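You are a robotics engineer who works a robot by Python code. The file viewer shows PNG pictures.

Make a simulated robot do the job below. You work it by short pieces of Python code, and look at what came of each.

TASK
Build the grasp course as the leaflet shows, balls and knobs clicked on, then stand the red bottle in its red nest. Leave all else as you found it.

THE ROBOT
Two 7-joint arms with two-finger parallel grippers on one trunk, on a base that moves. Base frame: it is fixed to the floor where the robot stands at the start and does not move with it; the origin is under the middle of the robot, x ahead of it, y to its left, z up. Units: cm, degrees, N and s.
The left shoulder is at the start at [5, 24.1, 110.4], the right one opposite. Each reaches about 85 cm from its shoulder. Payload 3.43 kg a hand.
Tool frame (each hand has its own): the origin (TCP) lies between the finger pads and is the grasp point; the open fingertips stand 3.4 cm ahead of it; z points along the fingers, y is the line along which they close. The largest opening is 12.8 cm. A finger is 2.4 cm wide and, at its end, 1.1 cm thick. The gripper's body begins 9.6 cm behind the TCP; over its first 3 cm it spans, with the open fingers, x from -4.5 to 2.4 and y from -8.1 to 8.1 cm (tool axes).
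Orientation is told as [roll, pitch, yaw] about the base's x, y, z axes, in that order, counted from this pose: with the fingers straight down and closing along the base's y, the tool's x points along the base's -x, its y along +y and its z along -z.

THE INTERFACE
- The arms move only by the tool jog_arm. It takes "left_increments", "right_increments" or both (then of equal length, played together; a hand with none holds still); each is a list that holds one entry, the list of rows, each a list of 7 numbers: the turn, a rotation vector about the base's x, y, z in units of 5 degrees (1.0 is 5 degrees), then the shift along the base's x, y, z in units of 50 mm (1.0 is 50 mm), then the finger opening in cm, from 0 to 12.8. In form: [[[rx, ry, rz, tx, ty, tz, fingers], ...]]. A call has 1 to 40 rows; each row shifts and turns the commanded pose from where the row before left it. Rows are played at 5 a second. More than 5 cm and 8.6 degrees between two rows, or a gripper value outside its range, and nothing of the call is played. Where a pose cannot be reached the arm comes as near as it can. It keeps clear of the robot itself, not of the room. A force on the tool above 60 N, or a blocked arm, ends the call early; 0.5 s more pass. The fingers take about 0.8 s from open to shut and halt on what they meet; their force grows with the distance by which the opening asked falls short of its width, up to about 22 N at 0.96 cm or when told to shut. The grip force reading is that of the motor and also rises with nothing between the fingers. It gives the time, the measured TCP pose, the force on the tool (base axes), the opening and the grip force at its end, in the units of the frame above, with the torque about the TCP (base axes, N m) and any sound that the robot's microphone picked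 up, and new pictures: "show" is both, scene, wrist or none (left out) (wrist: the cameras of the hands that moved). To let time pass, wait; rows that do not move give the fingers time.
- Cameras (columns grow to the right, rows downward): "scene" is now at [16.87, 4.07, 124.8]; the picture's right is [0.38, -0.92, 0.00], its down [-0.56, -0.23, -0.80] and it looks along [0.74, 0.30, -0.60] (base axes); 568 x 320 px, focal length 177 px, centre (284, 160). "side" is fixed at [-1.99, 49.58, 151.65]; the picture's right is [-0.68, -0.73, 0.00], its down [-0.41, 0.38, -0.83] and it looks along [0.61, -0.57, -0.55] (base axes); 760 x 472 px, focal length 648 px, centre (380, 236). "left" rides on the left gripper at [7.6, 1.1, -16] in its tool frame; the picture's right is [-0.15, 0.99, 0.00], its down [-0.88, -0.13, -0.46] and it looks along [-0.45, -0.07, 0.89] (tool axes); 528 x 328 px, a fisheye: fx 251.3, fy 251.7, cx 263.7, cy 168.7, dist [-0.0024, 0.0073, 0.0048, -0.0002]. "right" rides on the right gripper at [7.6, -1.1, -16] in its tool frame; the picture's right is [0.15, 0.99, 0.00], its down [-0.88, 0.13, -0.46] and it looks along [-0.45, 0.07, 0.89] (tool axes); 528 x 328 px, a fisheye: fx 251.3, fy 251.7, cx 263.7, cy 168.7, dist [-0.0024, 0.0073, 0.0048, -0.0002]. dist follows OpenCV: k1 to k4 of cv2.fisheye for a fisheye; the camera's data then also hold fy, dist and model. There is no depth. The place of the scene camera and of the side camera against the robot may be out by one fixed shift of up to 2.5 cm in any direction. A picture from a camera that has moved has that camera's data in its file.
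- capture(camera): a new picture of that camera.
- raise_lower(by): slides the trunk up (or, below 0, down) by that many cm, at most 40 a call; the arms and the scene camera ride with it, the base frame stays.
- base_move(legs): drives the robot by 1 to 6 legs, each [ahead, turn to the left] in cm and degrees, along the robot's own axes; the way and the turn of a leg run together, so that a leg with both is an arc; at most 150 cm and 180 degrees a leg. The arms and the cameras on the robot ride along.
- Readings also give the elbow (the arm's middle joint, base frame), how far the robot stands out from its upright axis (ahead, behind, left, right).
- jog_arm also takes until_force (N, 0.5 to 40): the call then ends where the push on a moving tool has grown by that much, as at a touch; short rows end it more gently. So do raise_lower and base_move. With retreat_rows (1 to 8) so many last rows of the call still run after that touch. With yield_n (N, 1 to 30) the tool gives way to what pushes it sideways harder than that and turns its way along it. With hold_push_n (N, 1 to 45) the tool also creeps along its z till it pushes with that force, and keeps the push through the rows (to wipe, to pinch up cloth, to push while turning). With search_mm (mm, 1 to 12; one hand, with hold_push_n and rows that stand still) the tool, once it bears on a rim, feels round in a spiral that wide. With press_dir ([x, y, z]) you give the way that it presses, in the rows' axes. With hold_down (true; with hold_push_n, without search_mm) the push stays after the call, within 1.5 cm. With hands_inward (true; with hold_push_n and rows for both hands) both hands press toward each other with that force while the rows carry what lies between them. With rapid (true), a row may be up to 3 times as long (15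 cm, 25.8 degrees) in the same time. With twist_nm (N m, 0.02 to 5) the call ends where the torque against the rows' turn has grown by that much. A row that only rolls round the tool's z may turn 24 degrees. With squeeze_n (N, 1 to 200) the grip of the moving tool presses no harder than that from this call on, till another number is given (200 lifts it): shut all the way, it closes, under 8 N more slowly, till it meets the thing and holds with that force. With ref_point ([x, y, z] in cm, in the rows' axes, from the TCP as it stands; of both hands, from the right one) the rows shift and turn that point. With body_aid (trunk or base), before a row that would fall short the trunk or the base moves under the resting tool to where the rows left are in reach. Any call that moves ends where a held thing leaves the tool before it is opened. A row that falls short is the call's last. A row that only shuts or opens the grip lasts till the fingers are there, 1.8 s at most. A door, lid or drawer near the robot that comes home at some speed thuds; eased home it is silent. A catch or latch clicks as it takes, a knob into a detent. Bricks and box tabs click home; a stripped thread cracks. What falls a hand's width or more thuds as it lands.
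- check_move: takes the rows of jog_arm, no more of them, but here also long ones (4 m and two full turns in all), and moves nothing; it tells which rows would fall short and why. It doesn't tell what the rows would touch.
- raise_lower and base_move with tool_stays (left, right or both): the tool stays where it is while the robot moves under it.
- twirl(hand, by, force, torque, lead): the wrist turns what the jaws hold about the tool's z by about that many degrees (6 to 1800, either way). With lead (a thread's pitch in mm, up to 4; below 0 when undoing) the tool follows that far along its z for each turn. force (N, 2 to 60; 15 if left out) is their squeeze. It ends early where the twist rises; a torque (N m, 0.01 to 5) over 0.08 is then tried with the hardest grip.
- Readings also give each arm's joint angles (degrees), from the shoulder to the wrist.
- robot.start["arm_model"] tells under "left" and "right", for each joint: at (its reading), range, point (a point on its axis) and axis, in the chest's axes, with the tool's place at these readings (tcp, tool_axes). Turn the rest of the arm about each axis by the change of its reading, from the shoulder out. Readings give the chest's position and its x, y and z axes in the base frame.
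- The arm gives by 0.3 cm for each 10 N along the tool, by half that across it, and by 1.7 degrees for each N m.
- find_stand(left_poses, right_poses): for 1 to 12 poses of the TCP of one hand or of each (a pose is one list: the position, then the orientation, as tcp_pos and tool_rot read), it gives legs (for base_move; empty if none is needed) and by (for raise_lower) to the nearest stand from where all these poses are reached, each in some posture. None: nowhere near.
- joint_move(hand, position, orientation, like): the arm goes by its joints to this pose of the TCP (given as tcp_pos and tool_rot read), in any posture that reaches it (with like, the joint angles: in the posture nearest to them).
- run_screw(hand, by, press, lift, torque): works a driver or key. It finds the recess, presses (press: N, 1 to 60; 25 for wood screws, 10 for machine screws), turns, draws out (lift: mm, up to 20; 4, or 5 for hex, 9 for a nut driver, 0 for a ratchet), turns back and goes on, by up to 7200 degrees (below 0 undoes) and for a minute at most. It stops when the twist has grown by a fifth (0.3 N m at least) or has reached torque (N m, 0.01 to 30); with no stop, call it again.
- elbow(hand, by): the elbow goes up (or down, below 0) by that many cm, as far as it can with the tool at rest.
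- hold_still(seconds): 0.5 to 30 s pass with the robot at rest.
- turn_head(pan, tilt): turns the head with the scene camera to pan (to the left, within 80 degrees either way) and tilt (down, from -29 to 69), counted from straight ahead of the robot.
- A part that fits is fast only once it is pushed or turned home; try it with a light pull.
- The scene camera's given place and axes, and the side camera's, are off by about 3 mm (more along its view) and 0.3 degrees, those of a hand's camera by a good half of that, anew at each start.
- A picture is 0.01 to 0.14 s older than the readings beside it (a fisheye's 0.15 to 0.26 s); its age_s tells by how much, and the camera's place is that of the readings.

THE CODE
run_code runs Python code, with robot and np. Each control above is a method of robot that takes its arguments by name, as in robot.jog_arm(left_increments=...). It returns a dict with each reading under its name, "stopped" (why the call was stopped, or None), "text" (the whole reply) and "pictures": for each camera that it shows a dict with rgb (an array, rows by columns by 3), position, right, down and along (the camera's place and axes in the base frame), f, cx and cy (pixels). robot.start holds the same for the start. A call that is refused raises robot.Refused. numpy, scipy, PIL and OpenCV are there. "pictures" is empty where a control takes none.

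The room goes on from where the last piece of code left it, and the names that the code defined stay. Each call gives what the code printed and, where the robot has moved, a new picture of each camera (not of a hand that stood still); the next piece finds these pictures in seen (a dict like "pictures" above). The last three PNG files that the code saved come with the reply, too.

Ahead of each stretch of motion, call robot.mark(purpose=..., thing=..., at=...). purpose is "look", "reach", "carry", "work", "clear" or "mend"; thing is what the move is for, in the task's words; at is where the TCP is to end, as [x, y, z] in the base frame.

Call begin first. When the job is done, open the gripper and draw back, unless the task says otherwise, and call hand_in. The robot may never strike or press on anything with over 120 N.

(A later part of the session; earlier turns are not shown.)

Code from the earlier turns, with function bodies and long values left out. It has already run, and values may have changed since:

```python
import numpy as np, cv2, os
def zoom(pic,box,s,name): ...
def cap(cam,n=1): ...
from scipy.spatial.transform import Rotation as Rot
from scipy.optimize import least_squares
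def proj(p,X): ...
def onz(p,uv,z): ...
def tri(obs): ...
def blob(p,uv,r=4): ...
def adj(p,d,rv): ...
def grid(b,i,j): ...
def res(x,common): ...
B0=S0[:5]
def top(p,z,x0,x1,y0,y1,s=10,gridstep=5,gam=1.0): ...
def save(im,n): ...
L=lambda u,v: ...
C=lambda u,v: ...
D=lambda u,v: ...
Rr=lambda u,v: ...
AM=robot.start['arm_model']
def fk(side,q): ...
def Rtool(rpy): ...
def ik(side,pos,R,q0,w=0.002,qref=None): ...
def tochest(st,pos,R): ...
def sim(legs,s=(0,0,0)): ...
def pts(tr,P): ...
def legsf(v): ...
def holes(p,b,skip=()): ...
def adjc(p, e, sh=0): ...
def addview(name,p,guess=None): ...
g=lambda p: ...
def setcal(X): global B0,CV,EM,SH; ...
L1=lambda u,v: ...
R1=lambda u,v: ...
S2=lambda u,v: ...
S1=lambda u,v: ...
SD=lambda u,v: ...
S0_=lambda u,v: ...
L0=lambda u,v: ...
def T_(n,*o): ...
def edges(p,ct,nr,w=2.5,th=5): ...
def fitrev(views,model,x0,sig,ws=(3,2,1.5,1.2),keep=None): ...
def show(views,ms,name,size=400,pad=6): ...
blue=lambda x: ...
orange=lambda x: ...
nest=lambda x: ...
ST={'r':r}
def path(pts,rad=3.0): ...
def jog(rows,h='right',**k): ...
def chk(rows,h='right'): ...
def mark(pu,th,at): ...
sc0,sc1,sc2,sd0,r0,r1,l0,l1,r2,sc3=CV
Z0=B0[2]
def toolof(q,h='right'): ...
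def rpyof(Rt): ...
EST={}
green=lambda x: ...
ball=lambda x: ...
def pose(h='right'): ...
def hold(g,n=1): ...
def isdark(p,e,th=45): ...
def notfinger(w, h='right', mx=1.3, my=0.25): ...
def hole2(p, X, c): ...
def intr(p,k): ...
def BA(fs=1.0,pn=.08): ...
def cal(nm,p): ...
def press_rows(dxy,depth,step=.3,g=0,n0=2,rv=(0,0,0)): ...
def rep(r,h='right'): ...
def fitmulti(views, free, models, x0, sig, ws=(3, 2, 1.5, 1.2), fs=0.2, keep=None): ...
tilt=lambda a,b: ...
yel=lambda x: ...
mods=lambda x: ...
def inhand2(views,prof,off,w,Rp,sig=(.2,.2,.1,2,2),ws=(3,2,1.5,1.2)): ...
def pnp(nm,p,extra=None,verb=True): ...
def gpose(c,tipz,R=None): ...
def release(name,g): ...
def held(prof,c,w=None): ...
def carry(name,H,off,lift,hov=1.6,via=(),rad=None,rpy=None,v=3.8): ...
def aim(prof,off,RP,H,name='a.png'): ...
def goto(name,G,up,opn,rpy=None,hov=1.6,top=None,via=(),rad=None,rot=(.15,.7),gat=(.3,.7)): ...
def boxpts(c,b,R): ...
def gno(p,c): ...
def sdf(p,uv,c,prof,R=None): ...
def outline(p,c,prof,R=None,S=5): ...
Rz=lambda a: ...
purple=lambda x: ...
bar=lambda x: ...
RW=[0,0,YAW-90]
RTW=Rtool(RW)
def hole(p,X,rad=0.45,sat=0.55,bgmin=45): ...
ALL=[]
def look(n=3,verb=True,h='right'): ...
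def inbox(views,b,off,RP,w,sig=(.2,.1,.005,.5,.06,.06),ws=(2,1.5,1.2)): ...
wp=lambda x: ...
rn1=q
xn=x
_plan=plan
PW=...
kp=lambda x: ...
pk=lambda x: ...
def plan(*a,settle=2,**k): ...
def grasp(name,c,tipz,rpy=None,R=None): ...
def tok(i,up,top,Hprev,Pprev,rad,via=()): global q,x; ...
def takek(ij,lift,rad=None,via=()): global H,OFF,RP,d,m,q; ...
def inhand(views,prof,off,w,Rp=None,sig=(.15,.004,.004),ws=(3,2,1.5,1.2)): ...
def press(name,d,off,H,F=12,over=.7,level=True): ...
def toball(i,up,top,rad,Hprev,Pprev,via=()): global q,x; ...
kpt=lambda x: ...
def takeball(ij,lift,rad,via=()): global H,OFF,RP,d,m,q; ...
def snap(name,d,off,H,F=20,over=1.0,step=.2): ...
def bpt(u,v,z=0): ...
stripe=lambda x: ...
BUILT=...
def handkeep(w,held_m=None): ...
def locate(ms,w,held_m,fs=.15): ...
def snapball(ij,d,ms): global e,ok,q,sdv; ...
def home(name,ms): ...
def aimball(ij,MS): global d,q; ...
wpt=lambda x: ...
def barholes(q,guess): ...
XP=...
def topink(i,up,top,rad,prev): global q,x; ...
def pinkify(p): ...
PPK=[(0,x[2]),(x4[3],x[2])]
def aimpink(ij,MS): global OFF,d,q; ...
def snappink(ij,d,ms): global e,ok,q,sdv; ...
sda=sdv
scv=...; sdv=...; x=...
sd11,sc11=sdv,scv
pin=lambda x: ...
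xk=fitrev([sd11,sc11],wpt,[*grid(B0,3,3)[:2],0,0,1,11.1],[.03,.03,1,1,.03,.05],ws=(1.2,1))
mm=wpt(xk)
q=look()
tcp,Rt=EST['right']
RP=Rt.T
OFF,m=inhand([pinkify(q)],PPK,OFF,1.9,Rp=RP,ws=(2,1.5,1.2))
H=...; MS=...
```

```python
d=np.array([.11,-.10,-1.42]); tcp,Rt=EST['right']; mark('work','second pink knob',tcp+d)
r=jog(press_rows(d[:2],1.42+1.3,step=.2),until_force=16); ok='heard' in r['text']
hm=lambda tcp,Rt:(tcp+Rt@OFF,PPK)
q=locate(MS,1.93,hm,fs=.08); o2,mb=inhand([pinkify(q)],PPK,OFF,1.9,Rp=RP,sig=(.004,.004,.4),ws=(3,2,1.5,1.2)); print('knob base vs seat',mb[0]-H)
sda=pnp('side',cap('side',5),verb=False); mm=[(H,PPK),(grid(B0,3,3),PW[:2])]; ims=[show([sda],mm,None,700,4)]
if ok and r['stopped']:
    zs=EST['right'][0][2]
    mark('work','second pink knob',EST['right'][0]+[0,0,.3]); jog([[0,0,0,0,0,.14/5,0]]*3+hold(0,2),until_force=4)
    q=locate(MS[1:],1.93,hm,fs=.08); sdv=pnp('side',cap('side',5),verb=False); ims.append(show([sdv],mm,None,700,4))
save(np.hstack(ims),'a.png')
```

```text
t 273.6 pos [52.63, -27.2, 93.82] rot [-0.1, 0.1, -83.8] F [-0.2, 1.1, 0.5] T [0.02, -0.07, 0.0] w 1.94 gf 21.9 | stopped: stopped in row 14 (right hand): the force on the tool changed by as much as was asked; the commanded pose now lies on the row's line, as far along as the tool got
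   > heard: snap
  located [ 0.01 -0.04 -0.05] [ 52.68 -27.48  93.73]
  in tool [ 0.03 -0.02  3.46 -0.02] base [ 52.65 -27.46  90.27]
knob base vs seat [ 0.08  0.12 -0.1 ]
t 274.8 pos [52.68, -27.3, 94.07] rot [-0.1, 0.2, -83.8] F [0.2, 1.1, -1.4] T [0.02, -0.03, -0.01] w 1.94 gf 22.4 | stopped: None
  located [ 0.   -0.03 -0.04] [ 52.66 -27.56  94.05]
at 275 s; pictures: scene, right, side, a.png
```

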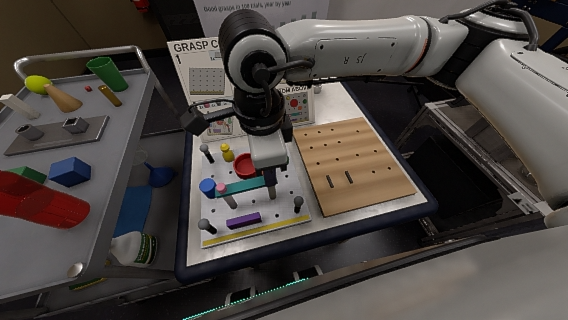

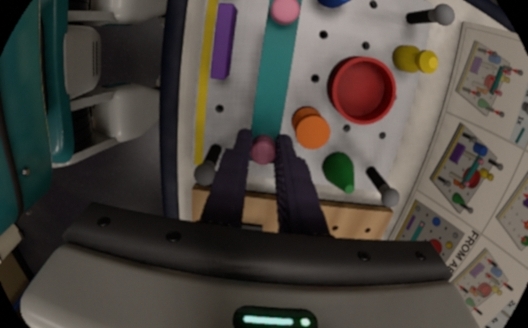

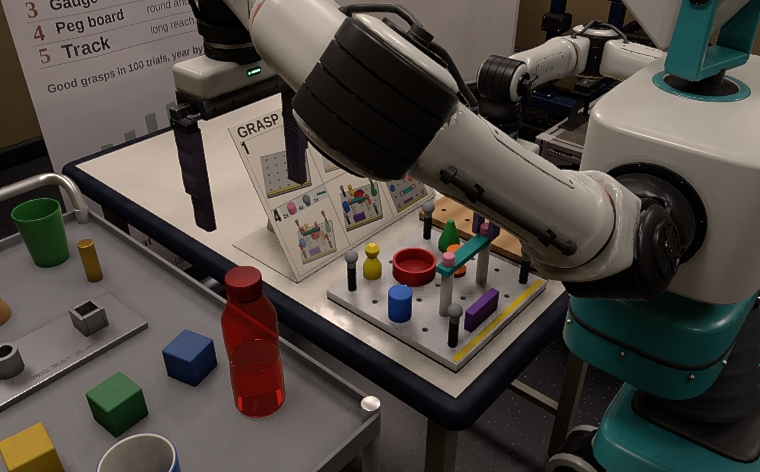

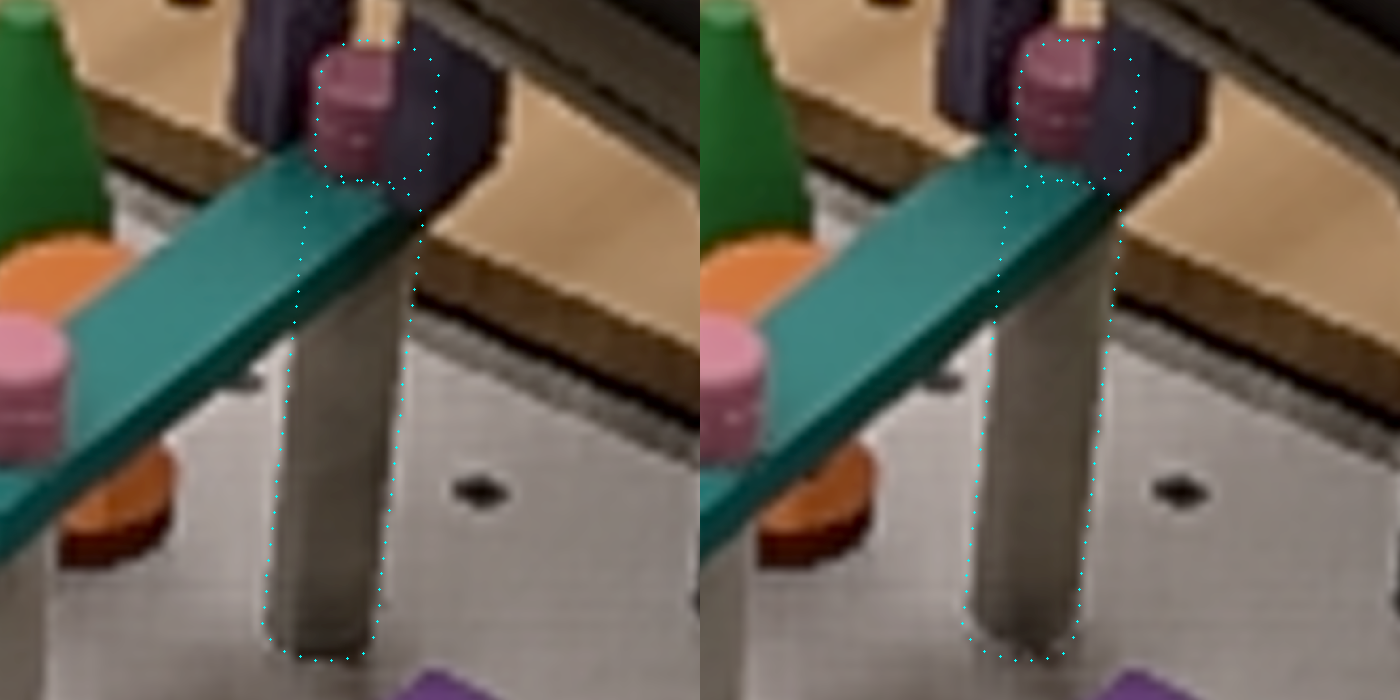

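```python
mark('work','second pink knob',EST['right'][0]-[0,0,.35]); jog(press_rows([-.03,0.0],1.0,step=.2),until_force=8)
q=locate(MS,1.93,hm,fs=.08); print(zs)
if abs(EST['right'][0][2]-zs)<.15:
    p0=pose()[0]; park=np.array([58,-56,102.])
    mark('clear','grasp course',park)
    jog(hold(3.6)+_plan([p0+[0,0,7],park],[0,0,-55],grip=3.6,rad=3.5,rot=(.25,.9),start=pose())[:0]+[r_[:6]+[3.6] for r_ in _plan([p0+[0,0,7],park],[0,0,-55],rad=3.5,rot=(.25,.9))]+hold(3.6,1))
    look(); rpark=ALL[-1]
sd12=pnp('side',cap('side',5)); sc12=pnp('scene',cap('scene',5)); l2=pnp('left',cap('left',5))
zoom(sd12,(320,185,560,380),5,'a.png')
bot=lambda x:(np.array([x[0],x[1],x[2]]),[(0,x[3]-.35),(.5,x[3]),(x[4],x[3]),(x[4]+1.2,x[8]),(x[5]-2.9,x[9]),(x[5]-x[7],x[9]),(x[5]-x[7],x[6]),(x[5],x[6])])
xbt=fitrev([sd12,sc12,l2,sc2,sc1],bot,[52.1,18.9,86.5,3.2,13,19,1.95,2.2,2.9,1.75],[.5,.5,1,.3,1,1,.2,.4,.3,.2],ws=(5,4,3,2,1.5,1.2)); print(xbt)
show([sd12,sc12,l2],bot(xbt),'b.png',520,6)
```

```text
t 276.3 pos [52.64, -27.41, 93.84] rot [-0.1, 0.2, -83.8] F [-0.2, 0.0, 0.5] T [0.02, 0.0, -0.01] w 1.94 gf 21.8 | stopped: stopped in row 5 (right hand): the force on the tool changed by as much as was asked; the commanded pose now lies on the row's line, as far along as the tool got
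  located [ 0.02 -0.03 -0.03] [ 52.65 -27.56  93.73]
93.72996083061722
t 280.1 pos [58.02, -55.82, 102.08] rot [0.1, 0.4, -55.1] F [-0.5, 0.5, 0.6] T [0.01, 0.03, 0.0] w 3.59 gf 0.1 | stopped: None
  pnp right 0 [0. 0. 0. 0. 0. 0.] rms None
  tool [ 58.17 -55.76 102.03] [  0.03   0.2  -55.06] tray marks 0
  pnp side 3 [ 0.   -0.    0.    0.   -0.01 -0.01] rms 0.04
  pnp scene 5 [ 0.   -0.05  0.03 -0.03 -0.01 -0.01] rms 0.11
  pnp left 2 [ 0.05 -0.01  0.02 -0.01 -0.01  0.02] rms 0.02
[52.22 18.94 85.07  3.32 14.58 20.63  2.11  2.29  2.89  1.93]
at 280 s; pictures: scene, right, side, a.png, b.png
```

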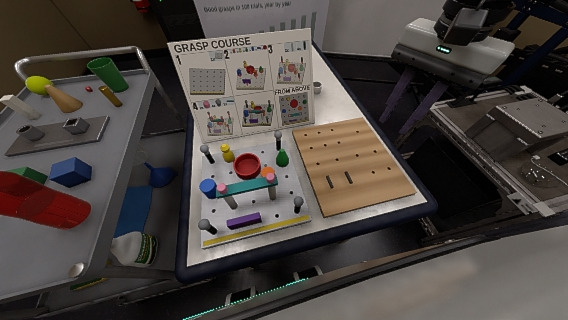

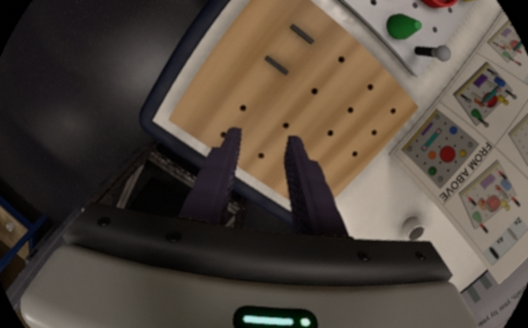

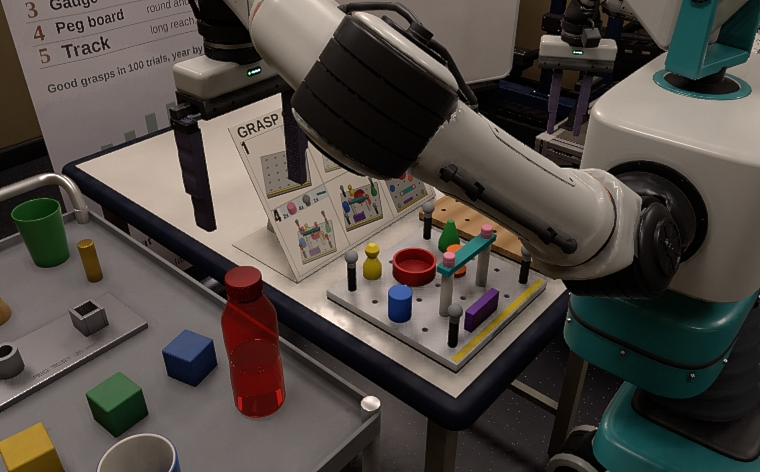

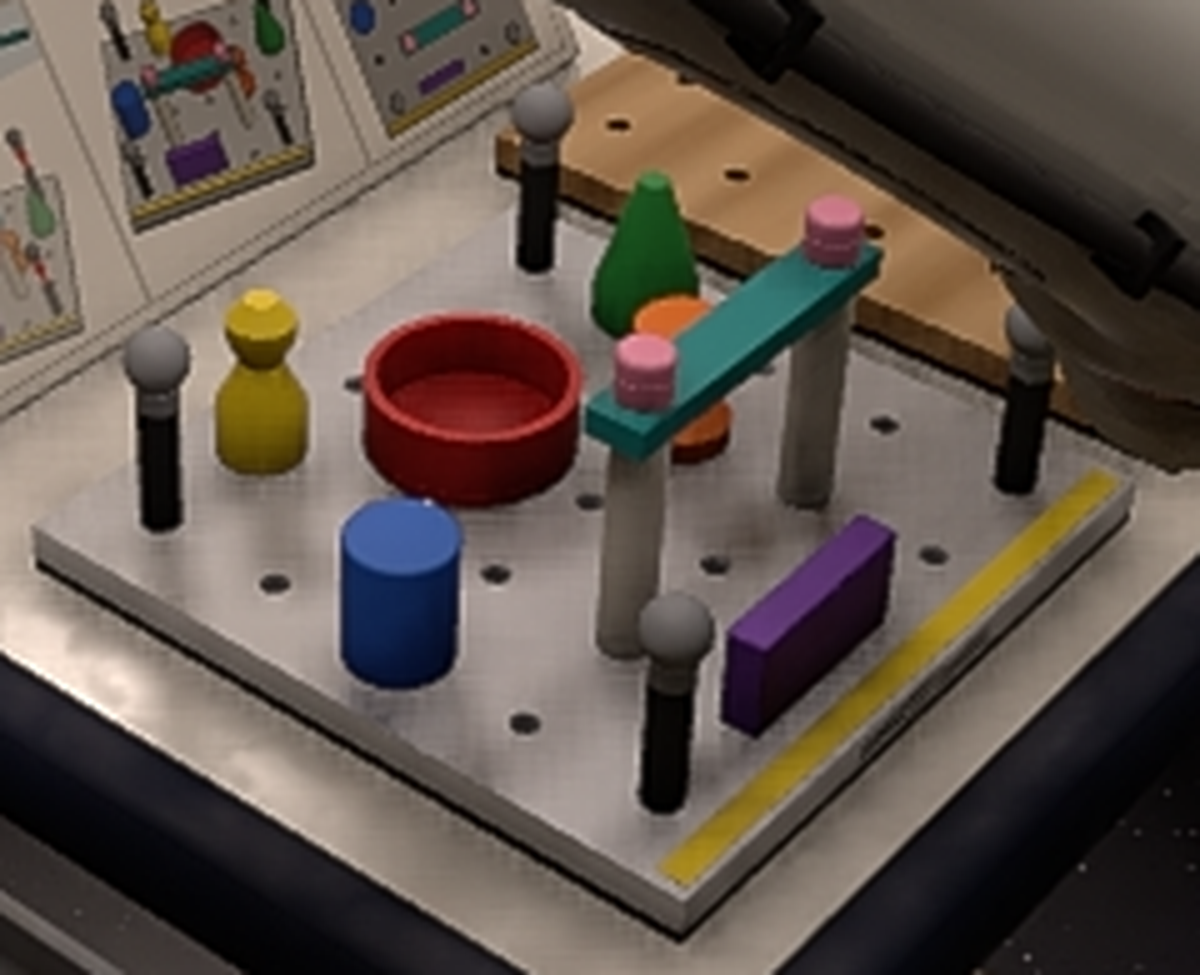

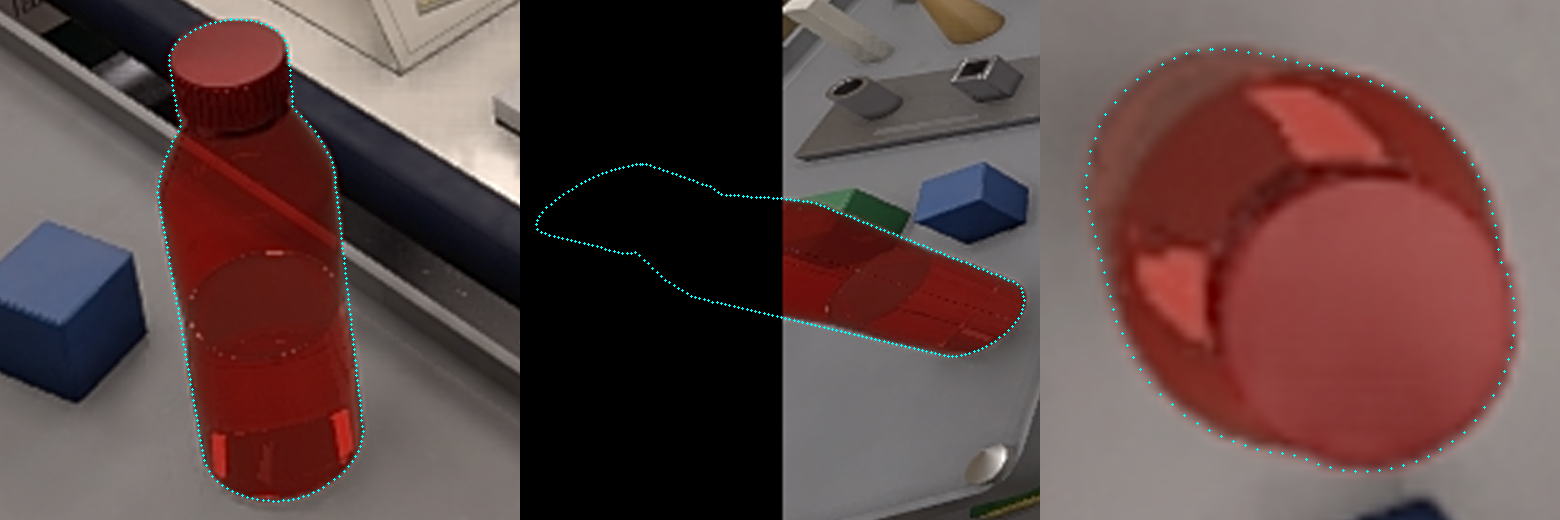

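```python
def circ(p,c,r,arc=(0,360),w=2):
    a=np.radians(np.linspace(*arc,60))
    for it in range(3):
        ct=proj(p,c+r*np.c_[np.cos(a),np.sin(a),0*a]); t=np.gradient(ct,axis=0); nr=np.c_[-t[:,1],t[:,0]]; nr/=np.linalg.norm(nr,axis=1,keepdims=True)
        Q=onz(p,edges(p,ct,nr,w,2),c[2])[:,:2]; s=least_squares(lambda v:np.linalg.norm(Q-v[:2],axis=1)-v[2],np.r_[c[:2],r],loss='cauchy',f_scale=.03); c=np.r_[s.x[:2],c[2]]; r=s.x[2]; w=1.3
    return c,r
print('nest inner rim',circ(rn1,xn[:3]+[0,0,xn[4]],3.48),'in place',circ(sd12,grid(B0,1,2)+[0,0,2.95],3.48,w=1.3),grid(B0,1,2))
EST['left']=toolof(l2,'left'); print(EST['left'][0],rpyof(EST['left'][1]))
RL=[0,0,7.6]; RTL=Rtool(RL); PBT=bot(xbt)[1]; cb=xbt[:3].copy()
GL=np.array([cb[0],cb[1],cb[2]+xbt[5]-2.1+3.4]); Hv=GL+[0,0,1.8]
Hn=grid(B0,1,2)+[0,0,.55]; TL=Hn+(GL-cb)
chk(_plan([GL+[0,0,4],GL,GL+[0,0,8],TL+[0,0,12],TL],RL,h='left',grip=6,rad=1),'left')
mark('reach','red bottle',GL)
jog(plan([GL+[0,0,6],Hv],RL,grip=6.2,h='left',rad=3,gat=(0.0,.55),v=2.5),'left')
ql=look(4,h='left'); sdv=pnp('side',cap('side',4),verb=False)
x3,o_,V_=fitmulti([ql],[0],lambda x:[bot(xbt)],[0.],[1.],ws=(3,2,1.5),fs=.15,keep=notfinger(6.2,'left')); print(o_,toolof(V_[0],'left')[0],Hv)
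show([V_[0],sdv],bot(xbt),'a.png',650,25)
```

```text
nest inner rim (array([ 84.34, -56.23,  82.18]), np.float64(3.5052538687698522)) in place (array([ 62.83, -21.06,  83.03]), np.float64(3.477733095204231)) [ 62.75 -21.03  80.08]
[ 55.63  14.42 115.62] [-0.02 -0.15  7.59]
23 rows: left hand would fall short: row 14, 15, 16, 17 (row 14: joint 2 at its end (1 is at the shoulder); short by 3.5 cm and 0.0 degrees; another posture of the arm reaches the last pose; with body_aid the robot looks for a place from which the rows are in reach)
t 281.9 pos [52.15, 18.82, 108.71] rot [0.0, -0.1, 7.6] F [-0.1, 0.1, -0.1] T [-0.01, 0.0, -0.03] w 6.16 gf 0.1 | stopped: None
  pnp left 2 [ 0.01 -0.1  -0.08 -0.01  0.05  0.06] rms 0.27
  tool [ 52.22  18.85 108.55] [-0.02 -0.13  7.65] tray marks 0
[0.02 0.03 0.24] [ 52.24  18.89 108.79] [ 52.22  18.94 108.8 ]
at 282 s; pictures: scene, left, side, a.png
```

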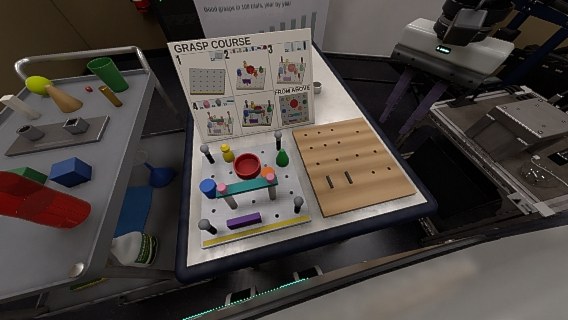

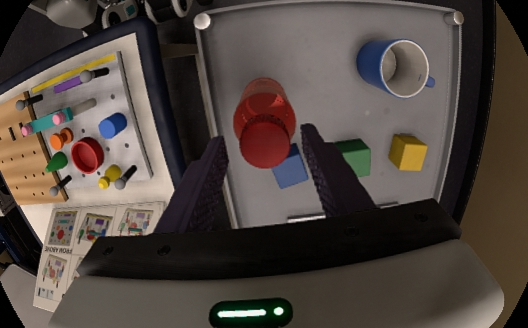

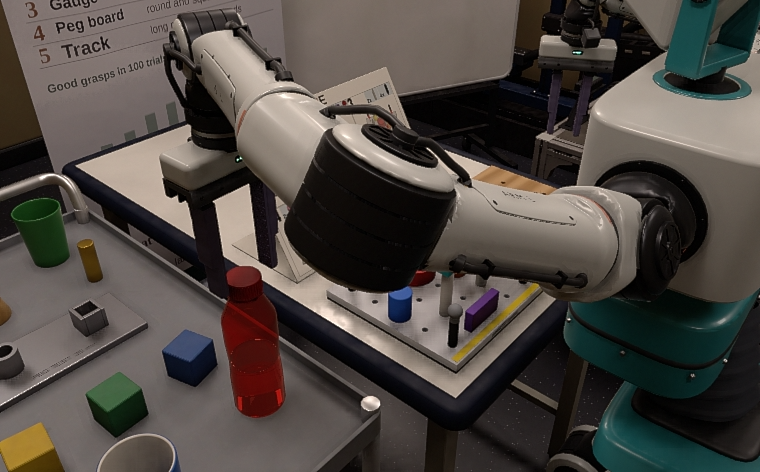

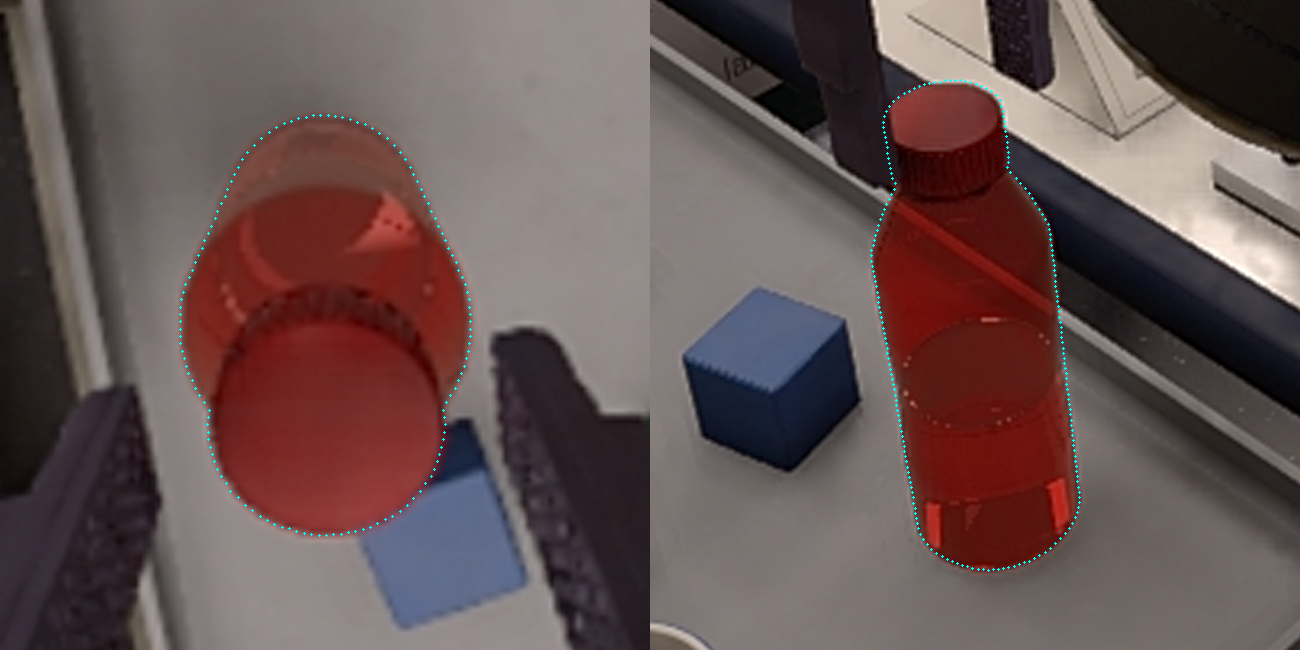

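```python
EST['left']=toolof(V_[0],'left'); print(ST['r']['left_joint angles'],ST['r']['left_elbow'])
for lift,yaw,via in [(5,7.6,[]),(5,-20,[]),(4.5,7.6,[[61,2]]),(5,-20,[[61,2]]),(5,40,[])]:
    rows=_plan([GL],RL,h='left',v=1.2)+_plan([GL+[0,0,lift]]+[np.r_[v_,GL[2]+lift] for v_ in via]+[np.r_[TL[:2],GL[2]+lift],TL],[0,0,yaw],h='left',rad=2,start=(GL,RTL),v=3)
    print(lift,yaw,via,end=' '); chk(rows,'left')
st=(17.5,-26.4,7.6,116.6); qq=np.array(ST['r']['left_joint angles'])
for t in np.linspace(0,1,7):
    p_=GL+[0,0,5]+t*np.r_[(TL-GL)[:2],0]; qq,e_=ik('left',*tochest(st,p_,RTL),qq); print(p_,qq.round(0),round(e_,2),fk('left',qq)[2][3].round(0))
qq,e_=ik('left',*tochest(st,TL,RTL),qq); print(qq.round(0),e_)
```

```text
[-20.8, 118.4, 30.7, 101.1, 117.3, -91.5, 24.1] [22.65, 25.81, 130.46]
5 7.6 [] 24 rows: left hand would fall short: row 15, 16, 17, 18, 19 (row 15: joint 2 at its end (1 is at the shoulder); short by 2.4 cm and 0.0 degrees; another posture of the arm reaches the last pose; with body_aid the robot looks for a place from which the rows are in reach)
5 -20 [] 24 rows: left hand would fall short: row 15, 16, 17, 18, 19 (row 15: joint 1, 2 at its end (1 is at the shoulder); short by 2.2 cm and 2.0 degrees; another posture of the arm reaches the last pose; with body_aid the robot looks for a place from which the rows are in reach)
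4.5 7.6 [[61, 2]] 24 rows: left hand would fall short: row 15, 16, 17, 18, 19, 20 (row 15: joint 1, 2 at its end (1 is at the shoulder); short by 3.2 cm and 0.0 degrees; another posture of the arm reaches the last pose; with body_aid the robot looks for a place from which the rows are in reach)
5 -20 [[61, 2]] 25 rows: left hand would fall short: row 15, 16, 17, 18, 19, 20 (row 15: joint 2 at its end (1 is at the shoulder); short by 2.1 cm and 2.0 degrees; another posture of the arm reaches the last pose; with body_aid the robot looks for a place from which the rows are in reach)
5 40 [] 24 rows: left hand would fall short: row 15, 16, 17, 18, 19 (row 15: joint 1, 2 at its end (1 is at the shoulder); short by 2.3 cm and 2.0 degrees; another posture of the arm reaches the last pose; with body_aid the robot looks for a place from which the rows are in reach)
[ 52.22  18.94 112.  ] [-20. 121.  33.  97. 120. -95.  23.] 0.0 [12. 50. 15.]
[ 53.98  12.28 112.  ] [-24. 129.  37. 101. 126. -90.  31.] 0.0 [15. 47. 18.]
[ 55.73   5.62 112.  ] [-28. 138.  41. 101. 131. -85.  38.] 0.0 [18. 44. 20.]
[ 57.49  -1.04 112.  ] [-33. 147.  47.  99. 134. -82.  44.] 0.0 [21. 40. 22.]
[ 59.24  -7.7  112.  ] [ -64.  147.   90.   95.  114. -101.   65.] 0.53 [29. 39. 12.]
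[ 60.99 -14.36 112.  ] [-64. 147.  90.  99. 114. -90.  69.] 4.65 [29. 39. 12.]
[ 62.75 -21.03 112.  ] [-65. 147.  90. 103. 113. -79.  72.] 8.86 [30. 39. 12.]
[-66. 147.  78. 108. 108. -67.  73.] 8.47600932162685
at 282 s; pictures: scene, side
```

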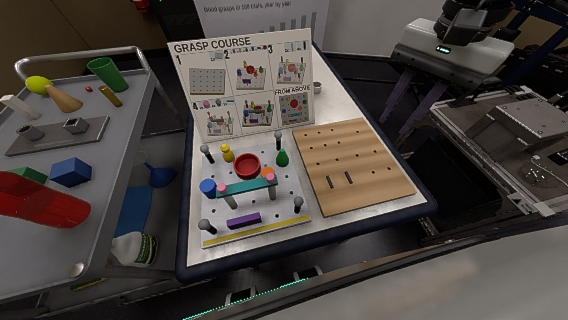

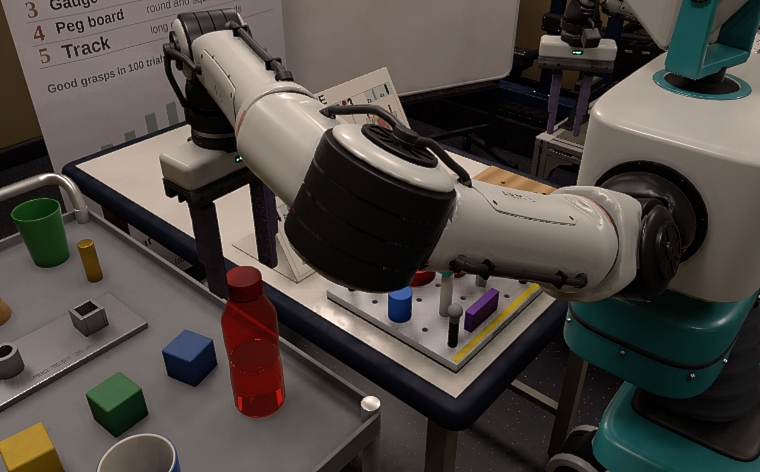

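```python
q0=np.array(ST['r']['left_joint angles']); top_=np.array([GL[0],GL[1],117.])
rng=np.random.default_rng(0); rg=np.array(AM['left']['range']); sols=[]
for i in range(60):
    qq,e_=ik('left',*tochest(st,top_,RTL),rng.uniform(rg[:,0],rg[:,1]),w=.0005)
    if e_<.05: sols.append(qq)
for qq in sorted(sols,key=lambda a:a[0])[::2]: print(qq.round(0),'margin',np.minimum(qq-rg[:,0],rg[:,1]-qq).min().round(0),'elbow',fk('left',qq)[2][3].round(0))
print(robot.find_stand(left_poses=[[*GL,0,0,7.6],[*TL,0,0,7.6],[*(TL+[0,0,10]),0,0,7.6]])['text'])
```

```text
[ -43.  116.   73.   91.  111. -115.   28.] margin 0.0 elbow [16. 51. 11.]
[ -26.  120.   49.   91.  118. -107.   24.] margin 8.0 elbow [14. 50. 14.]
[-11. 134.  19.  91. 133. -92.  13.] margin 13.0 elbow [11. 46. 21.]
[  -9.  138.   14.   91.  -43.   89. -170.] margin 2.0 elbow [11. 44. 23.]
[  -8.  141.   10.   91.  -39.   87. -172.] margin 0.0 elbow [11. 43. 24.]
[ -8. 146.   4.  91. 146. -84.   4.] margin 1.0 elbow [10. 41. 25.]
[110. -21.  71.  91.  69. 115. 103.] margin 0.0 elbow [33. 15. 11.]
[110. -21.  71.  91.  69. 115. 103.] margin 0.0 elbow [33. 15. 11.]
[132. -23. 100.  91.  52.  97. 114.] margin 0.0 elbow [27. 14. 19.]
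[132. -23. 100.  91.  52.  97. 114.] margin 0.0 elbow [27. 14. 19.]
[ 133.  -23.  102.   91. -129.  -96.  -65.] margin 0.0 elbow [27. 14. 20.]
[ 137.   64. -107.   91.  -69.  115. -152.] margin 0.0 elbow [16. 51. 11.]
[ 137.   64. -107.   91.  111. -115.   28.] margin 0.0 elbow [16. 51. 11.]
[ 137.   64. -107.   91.  111. -115.   28.] margin 0.0 elbow [16. 51. 11.]
[ 137.   64. -107.   91.  111. -115.   28.] margin 0.0 elbow [16. 51. 11.]
[ 154.  -13.  132.   91. -152.  -81.  -48.] margin 10.0 elbow [20. 19. 27.]
[ 160.   56. -142.   91.  -57.  102. -159.] margin 5.0 elbow [13. 49. 17.]
[163.  -2. 147.  91.  11.  76. 146.] margin 0.0 elbow [16. 24. 29.]
legs: [[0.0, -90.0], [7.5, 0.0], [0.0, 90.0]]
by: 0.0
at 282 s; pictures: scene, side
```

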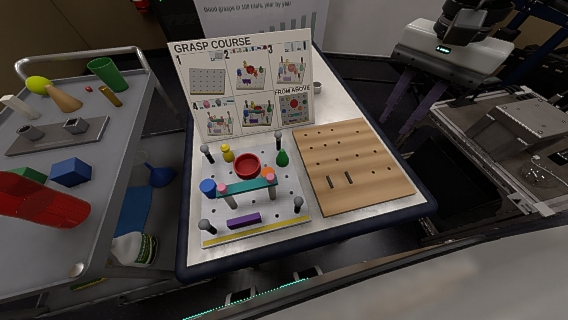

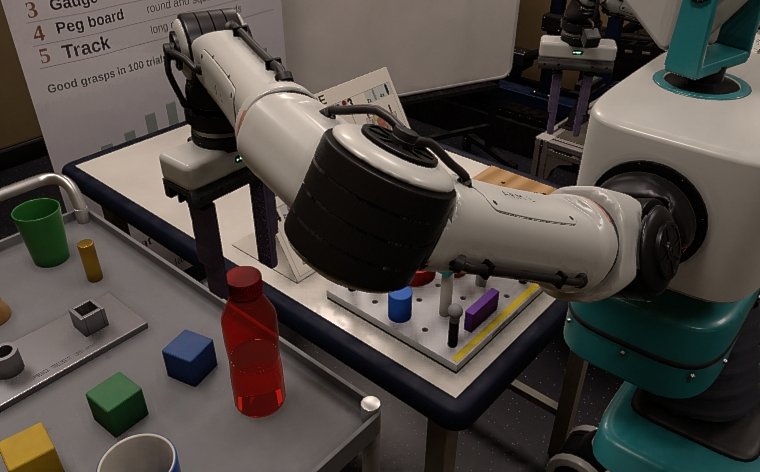

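```python
for p_ in (GL,GL+[0,0,5],TL+[0,0,10],TL+[0,0,3],TL):
    for yw in (7.6,-25): print(p_,yw,robot.find_stand(left_poses=[[*map(float,p_),0,0,yw]])['text'].replace('\n',' '))
def track(q,poses,side='left'):
    rg=np.array(AM[side]['range']); mid=rg.mean(1)
    for p_,R_ in poses:
        pc,Rc=tochest(st,p_,R_); qp=q.copy()
        def f(x):
            p,Rr_,_=fk(side,x); mg=np.minimum(x-rg[:,0],rg[:,1]-x); return np.r_[10*(p-pc),200*Rot.from_matrix(Rr_@Rc.T).as_rotvec(),.004*(x-qp),.03*np.clip(20-mg,0,None)]
        s=least_squares(f,np.clip(q,rg[:,0]+.5,rg[:,1]-.5),bounds=(rg[:,0],rg[:,1])); q=s.x
        print(p_,q.round(0),'err',round(np.linalg.norm(s.fun[:6])/10,2),'margin',np.minimum(q-rg[:,0],rg[:,1]-q).min().round(0),'elbow',fk(side,q)[2][3].round(0))
    return q
poses=[(top_,RTL),(GL,RTL)]+[(GL+[0,0,5]+t*np.r_[(TL-GL)[:2],0],RTL) for t in np.linspace(0,1,7)]+[(TL+[0,0,4],RTL),(TL,RTL)]
track(np.array([145,62,-120,91,115,-110,26.]),poses)
```

```text
[ 52.22  18.94 107.  ] 7.6 legs: [] by: 0.0
[ 52.22  18.94 107.  ] -25 legs: [] by: 0.0
[ 52.22  18.94 112.  ] 7.6 legs: [] by: 0.0
[ 52.22  18.94 112.  ] -25 legs: [] by: 0.0
[ 62.75 -21.03 112.56] 7.6 legs: [[0.0, -90.0], [7.5, 0.0], [0.0, 90.0]] by: 0.0
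[ 62.75 -21.03 112.56] -25 legs: [[0.0, -90.0], [7.5, 0.0], [0.0, 90.0]] by: 0.0
[ 62.75 -21.03 105.56] 7.6 legs: [] by: 0.0
[ 62.75 -21.03 105.56] -25 legs: [] by: 0.0
[ 62.75 -21.03 102.56] 7.6 legs: [] by: 0.0
[ 62.75 -21.03 102.56] -25 legs: [] by: 0.0
[ 52.22  18.94 117.  ] [ 153.   60. -130.   91.  118. -107.   24.] err 0.0 margin 8.0 elbow [14. 50. 14.]
[ 52.22  18.94 107.  ] [ 143.   70. -128.  102.  109.  -98.   28.] err 0.0 margin 17.0 elbow [13. 53.  9.]
[ 52.22  18.94 112.  ] [ 149.   65. -130.   97.  113. -103.   26.] err 0.0 margin 12.0 elbow [14. 52. 12.]
[ 53.98  12.28 112.  ] [ 146.   57. -128.  101.  119.  -97.   35.] err 0.0 margin 18.0 elbow [16. 49. 14.]
[ 55.73   5.62 112.  ] [ 143.   48. -125.  101.  124.  -92.   43.] err 0.0 margin 22.0 elbow [19. 46. 17.]
[ 57.49  -1.04 112.  ] [ 140.   38. -122.   99.  127.  -88.   50.] err 0.0 margin 25.0 elbow [22. 42. 19.]
[ 59.24  -7.7  112.  ] [ 137.   27. -119.   94.  131.  -85.   54.] err 0.0 margin 28.0 elbow [25. 37. 20.]
[ 60.99 -14.36 112.  ] [ 134.   16. -116.   85.  133.  -85.   58.] err 0.0 margin 30.0 elbow [27. 31. 21.]
[ 62.75 -21.03 112.  ] [ 131.    4. -114.   74.  135.  -86.   59.] err 0.0 margin 27.0 elbow [29. 24. 20.]
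[ 62.75 -21.03 106.56] [ 128.    4. -117.   80.  132.  -78.   61.] err 0.0 margin 27.0 elbow [30. 25. 18.]
[ 62.75 -21.03 102.56] [ 125.    4. -119.   83.  130.  -73.   63.] err 0.0 margin 27.0 elbow [31. 25. 17.]
at 282 s; pictures: scene, side
```

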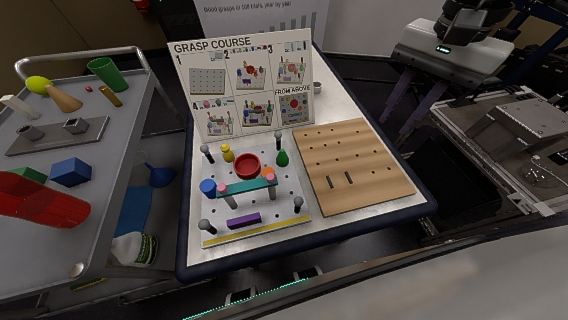

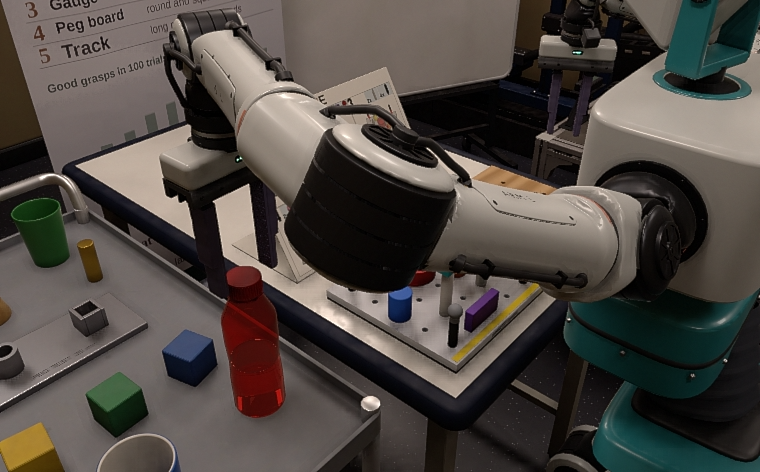

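```python
def toworld(p): return Rz(st[2])@p+[st[0],st[1],st[3]]
for z in (117,120):
    qa,_=ik('left',*tochest(st,[GL[0],GL[1],z],RTL),np.array([-24,122,42,91,120,-104,24.])); qb,_=ik('left',*tochest(st,[GL[0],GL[1],z],RTL),np.array([153,60,-130,91,118,-107,24.])); print(qa.round(0),qb.round(0))
    for t in np.linspace(0,1,9):
        p,R_,pt=fk('left',qa+t*(qb-qa)); print('  ',toworld(p).round(1),'tips',toworld(p+3.4*R_[:,2]).round(1),'tilt',np.degrees(np.arccos(-R_[2,2])).round(0),'elbow',toworld(pt[3]).round(0))
```

```text
[ -23.  122.   43.   91.  120. -104.   22.] [ 153.   60. -130.   91.  118. -107.   24.]
code88:6: RuntimeWarning: invalid value encountered in arccos
  p,R_,pt=fk('left',qa+t*(qb-qa)); print('  ',toworld(p).round(1),'tips',toworld(p+3.4*R_[:,2]).round(1),'tilt',np.degrees(np.arccos(-R_[2,2])).round(0),'elbow',toworld(pt[3]).round(0))
   [ 52.2  18.9 117. ] tips [ 52.2  18.9 113.6] tilt nan elbow [ 24.  25. 132.]
   [ 47.3  25.2 116.7] tips [ 47.5  25.  113.4] tilt 6.0 elbow [ 18.  26. 130.]
   [ 44.2  28.  113.8] tips [ 44.6  27.3 110.5] tilt 14.0 elbow [ 14.  27. 125.]
   [ 44.3  27.3 110.1] tips [ 44.7  26.2 106.9] tilt 22.0 elbow [ 14.  28. 121.]
   [ 46.7  24.3 107.7] tips [ 47.1  22.8 104.7] tilt 27.0 elbow [ 17.  29. 118.]
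   [ 49.9  20.5 107.5] tips [ 50.1  18.9 104.5] tilt 28.0 elbow [ 21.  29. 117.]
   [ 52.3  17.5 109.2] tips [ 52.3  16.2 106.1] tilt 22.0 elbow [ 24.  29. 120.]
   [ 53.2  16.8 112.4] tips [ 53.2  16.  109.1] tilt 12.0 elbow [ 26.  27. 125.]
   [ 52.2  18.9 117. ] tips [ 52.2  18.9 113.6] tilt nan elbow [ 24.  25. 131.]
[ -22.  125.   44.   86.  122. -108.   21.] [ 154.   57. -129.   86.  120. -110.   22.]
   [ 52.2  18.9 120. ] tips [ 52.2  18.9 116.6] tilt nan elbow [ 24.  24. 134.]
   [ 46.6  25.9 119.7] tips [ 46.9  25.7 116.3] tilt 6.0 elbow [ 17.  26. 131.]
   [ 43.1  29.2 116.3] tips [ 43.6  28.4 113. ] tilt 15.0 elbow [ 14.  27. 126.]
   [ 43.2  28.8 112. ] tips [ 43.7  27.5 108.9] tilt 24.0 elbow [ 14.  28. 121.]
   [ 46.   25.7 109.2] tips [ 46.5  24.  106.3] tilt 30.0 elbow [ 16.  29. 118.]
   [ 49.7  21.6 109.1] tips [ 49.9  19.8 106.1] tilt 31.0 elbow [ 21.  29. 117.]
   [ 52.4  18.2 111.1] tips [ 52.4  16.7 108. ] tilt 25.0 elbow [ 25.  28. 120.]
   [ 53.5  17.1 114.8] tips [ 53.4  16.3 111.5] tilt 14.0 elbow [ 27.  27. 126.]
   [ 52.2  18.9 120. ] tips [ 52.2  18.9 116.6] tilt nan elbow [ 25.  24. 132.]
at 282 s; pictures: none, as the robot has not moved
```

```python
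out=[]
ends=[]
for z in (116.5,120,123):
    for seed in ([137,64,-107,91,111,-115,28.],[150,60,-128,91,118,-107,24.]):
        qb,e_=ik('left',*tochest(st,[GL[0],GL[1],z],RTL),np.array(seed))
        if e_<.05: ends.append((z,qb))
for dx in (0,-5,-10,-15):
    for dy in (0,5,10,15):
        for z in (116.5,120):
            ps=np.array([GL[0]+dx,GL[1]+dy,z]); qa=q0.copy()
            for t in (.33,.66,1): qa,e_=ik('left',*tochest(st,Hv+t*(ps-Hv),RTL),qa)
            if e_>.05: continue
            for ze,qb in ends:
                Pp=np.array([toworld(fk('left',qa+t*(qb-qa))[0]) for t in np.linspace(0,1,15)])
                dip=min(z,ze)-Pp[:,2].min(); Lg=np.linalg.norm(ps-Hv)+np.linalg.norm(np.diff(Pp,axis=0),axis=1).sum()+ze-Hv[2]
                out.append((round(Lg,1),round(dip,1),dx,dy,z,ze,qa.round(0).tolist(),qb.round(0).tolist(),Pp[:,2].min().round(1)))
for o in sorted([o for o in out if o[1]<4.6])[:8]: print(o)
print(); 
for o in sorted(out,key=lambda o:o[1])[:5]: print(o)
```

```text
(np.float64(51.3), np.float64(4.5), -15, 0, 116.5, 120, [32.0, 109.0, 5.0, 115.0, 124.0, -115.0, 28.0], [146.0, 60.0, -116.0, 86.0, 115.0, -115.0, 25.0], np.float64(112.0))
(np.float64(57.4), np.float64(4.2), -15, 0, 116.5, 123, [32.0, 109.0, 5.0, 115.0, 124.0, -115.0, 28.0], [152.0, 55.0, -124.0, 80.0, 119.0, -115.0, 22.0], np.float64(112.3))
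(np.float64(57.7), np.float64(4.3), -15, 0, 116.5, 123, [32.0, 109.0, 5.0, 115.0, 124.0, -115.0, 28.0], [153.0, 55.0, -126.0, 80.0, 120.0, -114.0, 21.0], np.float64(112.2))

(np.float64(57.4), np.float64(4.2), -15, 0, 116.5, 123, [32.0, 109.0, 5.0, 115.0, 124.0, -115.0, 28.0], [152.0, 55.0, -124.0, 80.0, 119.0, -115.0, 22.0], np.float64(112.3))
(np.float64(57.7), np.float64(4.3), -15, 0, 116.5, 123, [32.0, 109.0, 5.0, 115.0, 124.0, -115.0, 28.0], [153.0, 55.0, -126.0, 80.0, 120.0, -114.0, 21.0], np.float64(112.2))
(np.float64(51.3), np.float64(4.5), -15, 0, 116.5, 120, [32.0, 109.0, 5.0, 115.0, 124.0, -115.0, 28.0], [146.0, 60.0, -116.0, 86.0, 115.0, -115.0, 25.0], np.float64(112.0))
(np.float64(50.5), np.float64(4.8), -15, 0, 120, 116.5, [27.0, 116.0, 10.0, 109.0, 128.0, -115.0, 24.0], [137.0, 65.0, -107.0, 91.0, 110.0, -115.0, 28.0], np.float64(111.7))
(np.float64(53.1), np.float64(4.9), -15, 0, 116.5, 120, [32.0, 109.0, 5.0, 115.0, 124.0, -115.0, 28.0], [153.0, 58.0, -127.0, 86.0, 119.0, -111.0, 23.0], np.float64(111.6))
at 282 s; pictures: none, as the robot has not moved
```

```python
ps=np.array([GL[0]-15,GL[1],116.5]); p0=pose('left')[0]
rows=_plan([p0+[0,0,6],ps],RL,h='left',rad=4); chk(rows,'left')
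mark('mend','red bottle',ps); r=jog(rows,'left'); qa=np.array(r['left_joint angles']); print(qa,r['left_elbow'],r['chest position'])
st=(17.5,-26.4,7.6,r['chest position'][2])
for ze in (117,120,123):
    for seed in ([137,64,-107,91,111,-113,28.],[150,60,-128,91,118,-107,24.]):
        qb,e_=ik('left',*tochest(st,[GL[0],GL[1],ze],RTL),np.array(seed)); Pp=np.array([toworld(fk('left',qa+t*(qb-qa))[0]) for t in np.linspace(0,1,15)]); print(ze,qb.round(0),round(e_,2),'lowest',Pp[Pp[:,2].argmin()])
```

```text
10 rows: every row is in reach
t 284.4 pos [37.12, 18.83, 116.46] rot [0.2, 0.2, 7.7] F [0.7, 0.1, 0.4] T [0.0, 0.02, 0.02] w 6.16 gf 0.0 | stopped: None
[  32.8  114.6    0.7  114.9  126.  -110.9   24.5] [10.33, 25.56, 128.58] [17.66, -26.43, 116.36]
117 [ 138.   64. -108.   90.  111. -115.   28.] 0.0 lowest [ 44.3   19.62 110.81]
117 [ 152.   61. -128.   90.  117. -108.   24.] 0.0 lowest [ 45.56  17.41 110.05]
120 [ 146.   60. -117.   85.  115. -115.   25.] 0.0 lowest [ 45.21  18.77 111.31]
120 [ 153.   58. -127.   85.  119. -111.   23.] 0.0 lowest [ 45.9  17.5 110.9]
123 [ 153.   55. -125.   80.  120. -115.   21.] 0.0 lowest [ 44.4   18.71 111.6 ]
123 [ 154.   54. -126.   80.  120. -115.   21.] 0.0 lowest [ 44.48  18.57 111.54]
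at 284 s; pictures: scene, left, side
```

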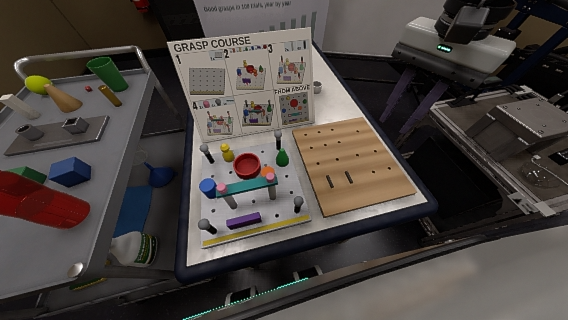

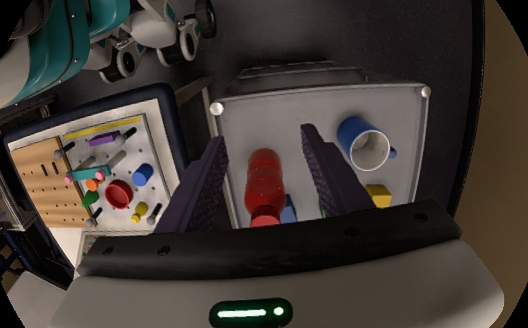

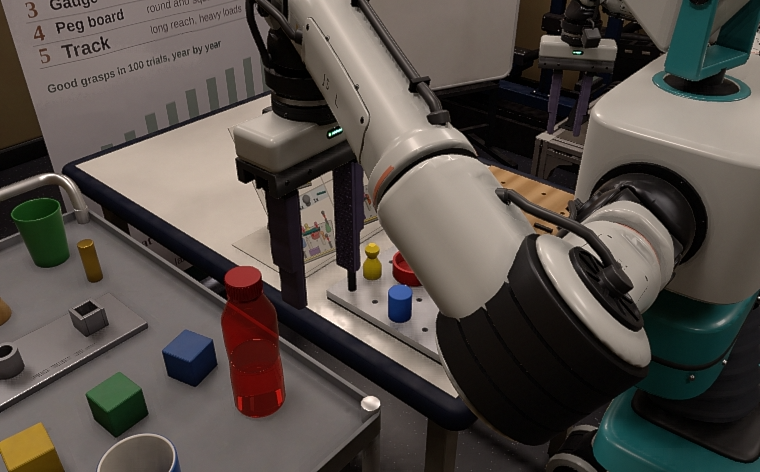

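```python
mark('mend','red bottle',[GL[0],GL[1],120])
try:
    r=robot.joint_move(hand='left',position=[float(GL[0]),float(GL[1]),120.0],orientation=[0,0,7.6],like=[150,59,-123,85,117,-112,24]); ST['r']=r; rep(r,'left'); print(r['left_joint angles'])
    ql=look(3,h='left')
    rows=_plan([GL],RL,h='left',v=3)+_plan([GL+[0,0,5.5],np.r_[TL[:2],GL[2]+5.5],TL],RL,h='left',rad=2,start=(GL,RTL),v=3); chk(rows,'left')
except robot.Refused as ex: print('refused',ex)
```

```text
t 288.9 pos [52.23, 18.83, 119.93] rot [-0.2, -0.1, 7.4] F [-0.1, -0.5, -0.2] T [-0.02, 0.02, 0.01] w 6.16 gf 0.0 | stopped: None
[151.8, 58.1, -125.0, 85.4, 118.3, -112.1, 23.0]
  pnp left 2 [ 0.09  0.01  0.01  0.   -0.02  0.03] rms 0.03
  tool [ 52.23  19.01 120.  ] [-0.19 -0.19  7.55] tray marks 0
30 rows: every row is in reach
at 289 s; pictures: scene, left, side
```

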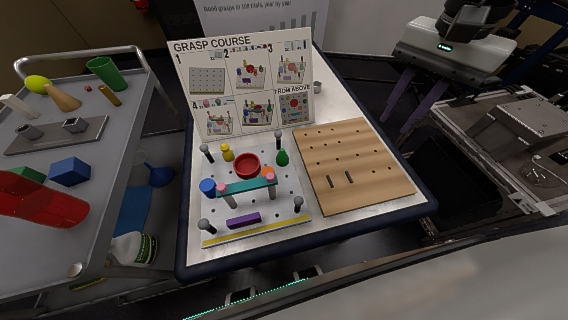

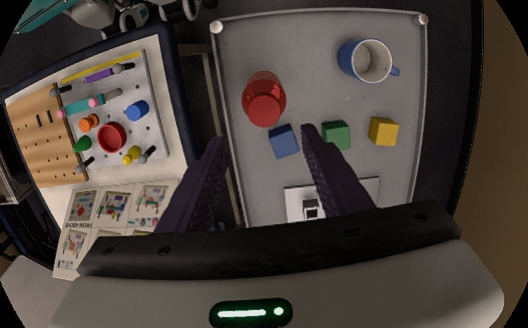

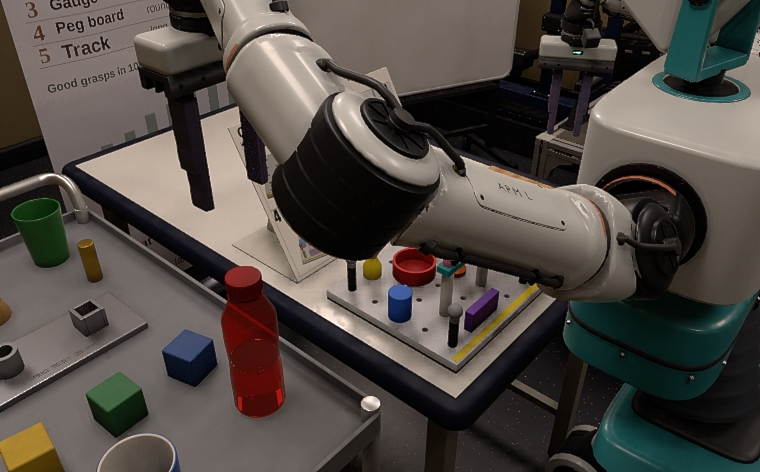

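```python
x3,o_,V_=fitmulti([ql],[0],lambda x:[bot(xbt)],[0.],[1.],ws=(3,2,1.5),fs=.1); EST['left']=toolof(V_[0],'left'); print(o_,EST['left'][0])
mark('reach','red bottle',GL)
jog(plan([GL],RL,h='left',v=2.8,settle=0,rot=(0,.6))+hold(0),'left')
ql=look(4,h='left'); tcp,Rt=EST['left']
x3,o_,V_=fitmulti([ql],[0],lambda x:[bot(xbt)],[0.],[1.],ws=(3,2,1.5),fs=.15,keep=notfinger(4.1,'left')); EST['left']=toolof(V_[0],'left'); tcp,Rt=EST['left']; OFFB=Rt.T@(cb-tcp); RPB=Rt.T; print(o_,tcp,'bottom in tool',OFFB)
sdv=pnp('side',cap('side',4),verb=False); show([V_[0],sdv],bot(xbt),'a.png',650,15)
```

```text
[ 0.08 -0.01  0.02] [ 52.3   18.99 120.02]
t 292.0 pos [52.15, 18.88, 106.93] rot [-0.1, 0.2, 7.4] F [0.6, 0.3, -0.9] T [0.0, -0.03, 0.01] w 4.07 gf 21.8 | stopped: None
  pnp left 2 [-0.11 -0.08 -0.2   0.    0.07  0.  ] rms 0.12
  tool [ 52.12  18.89 106.67] [ 0.04 -0.11  7.46] tray marks 0
[0.03 0.06 0.3 ] [ 52.15  18.95 106.96] bottom in tool [-0.03 -0.03 21.89]
at 292 s; pictures: scene, left, side, a.png
```

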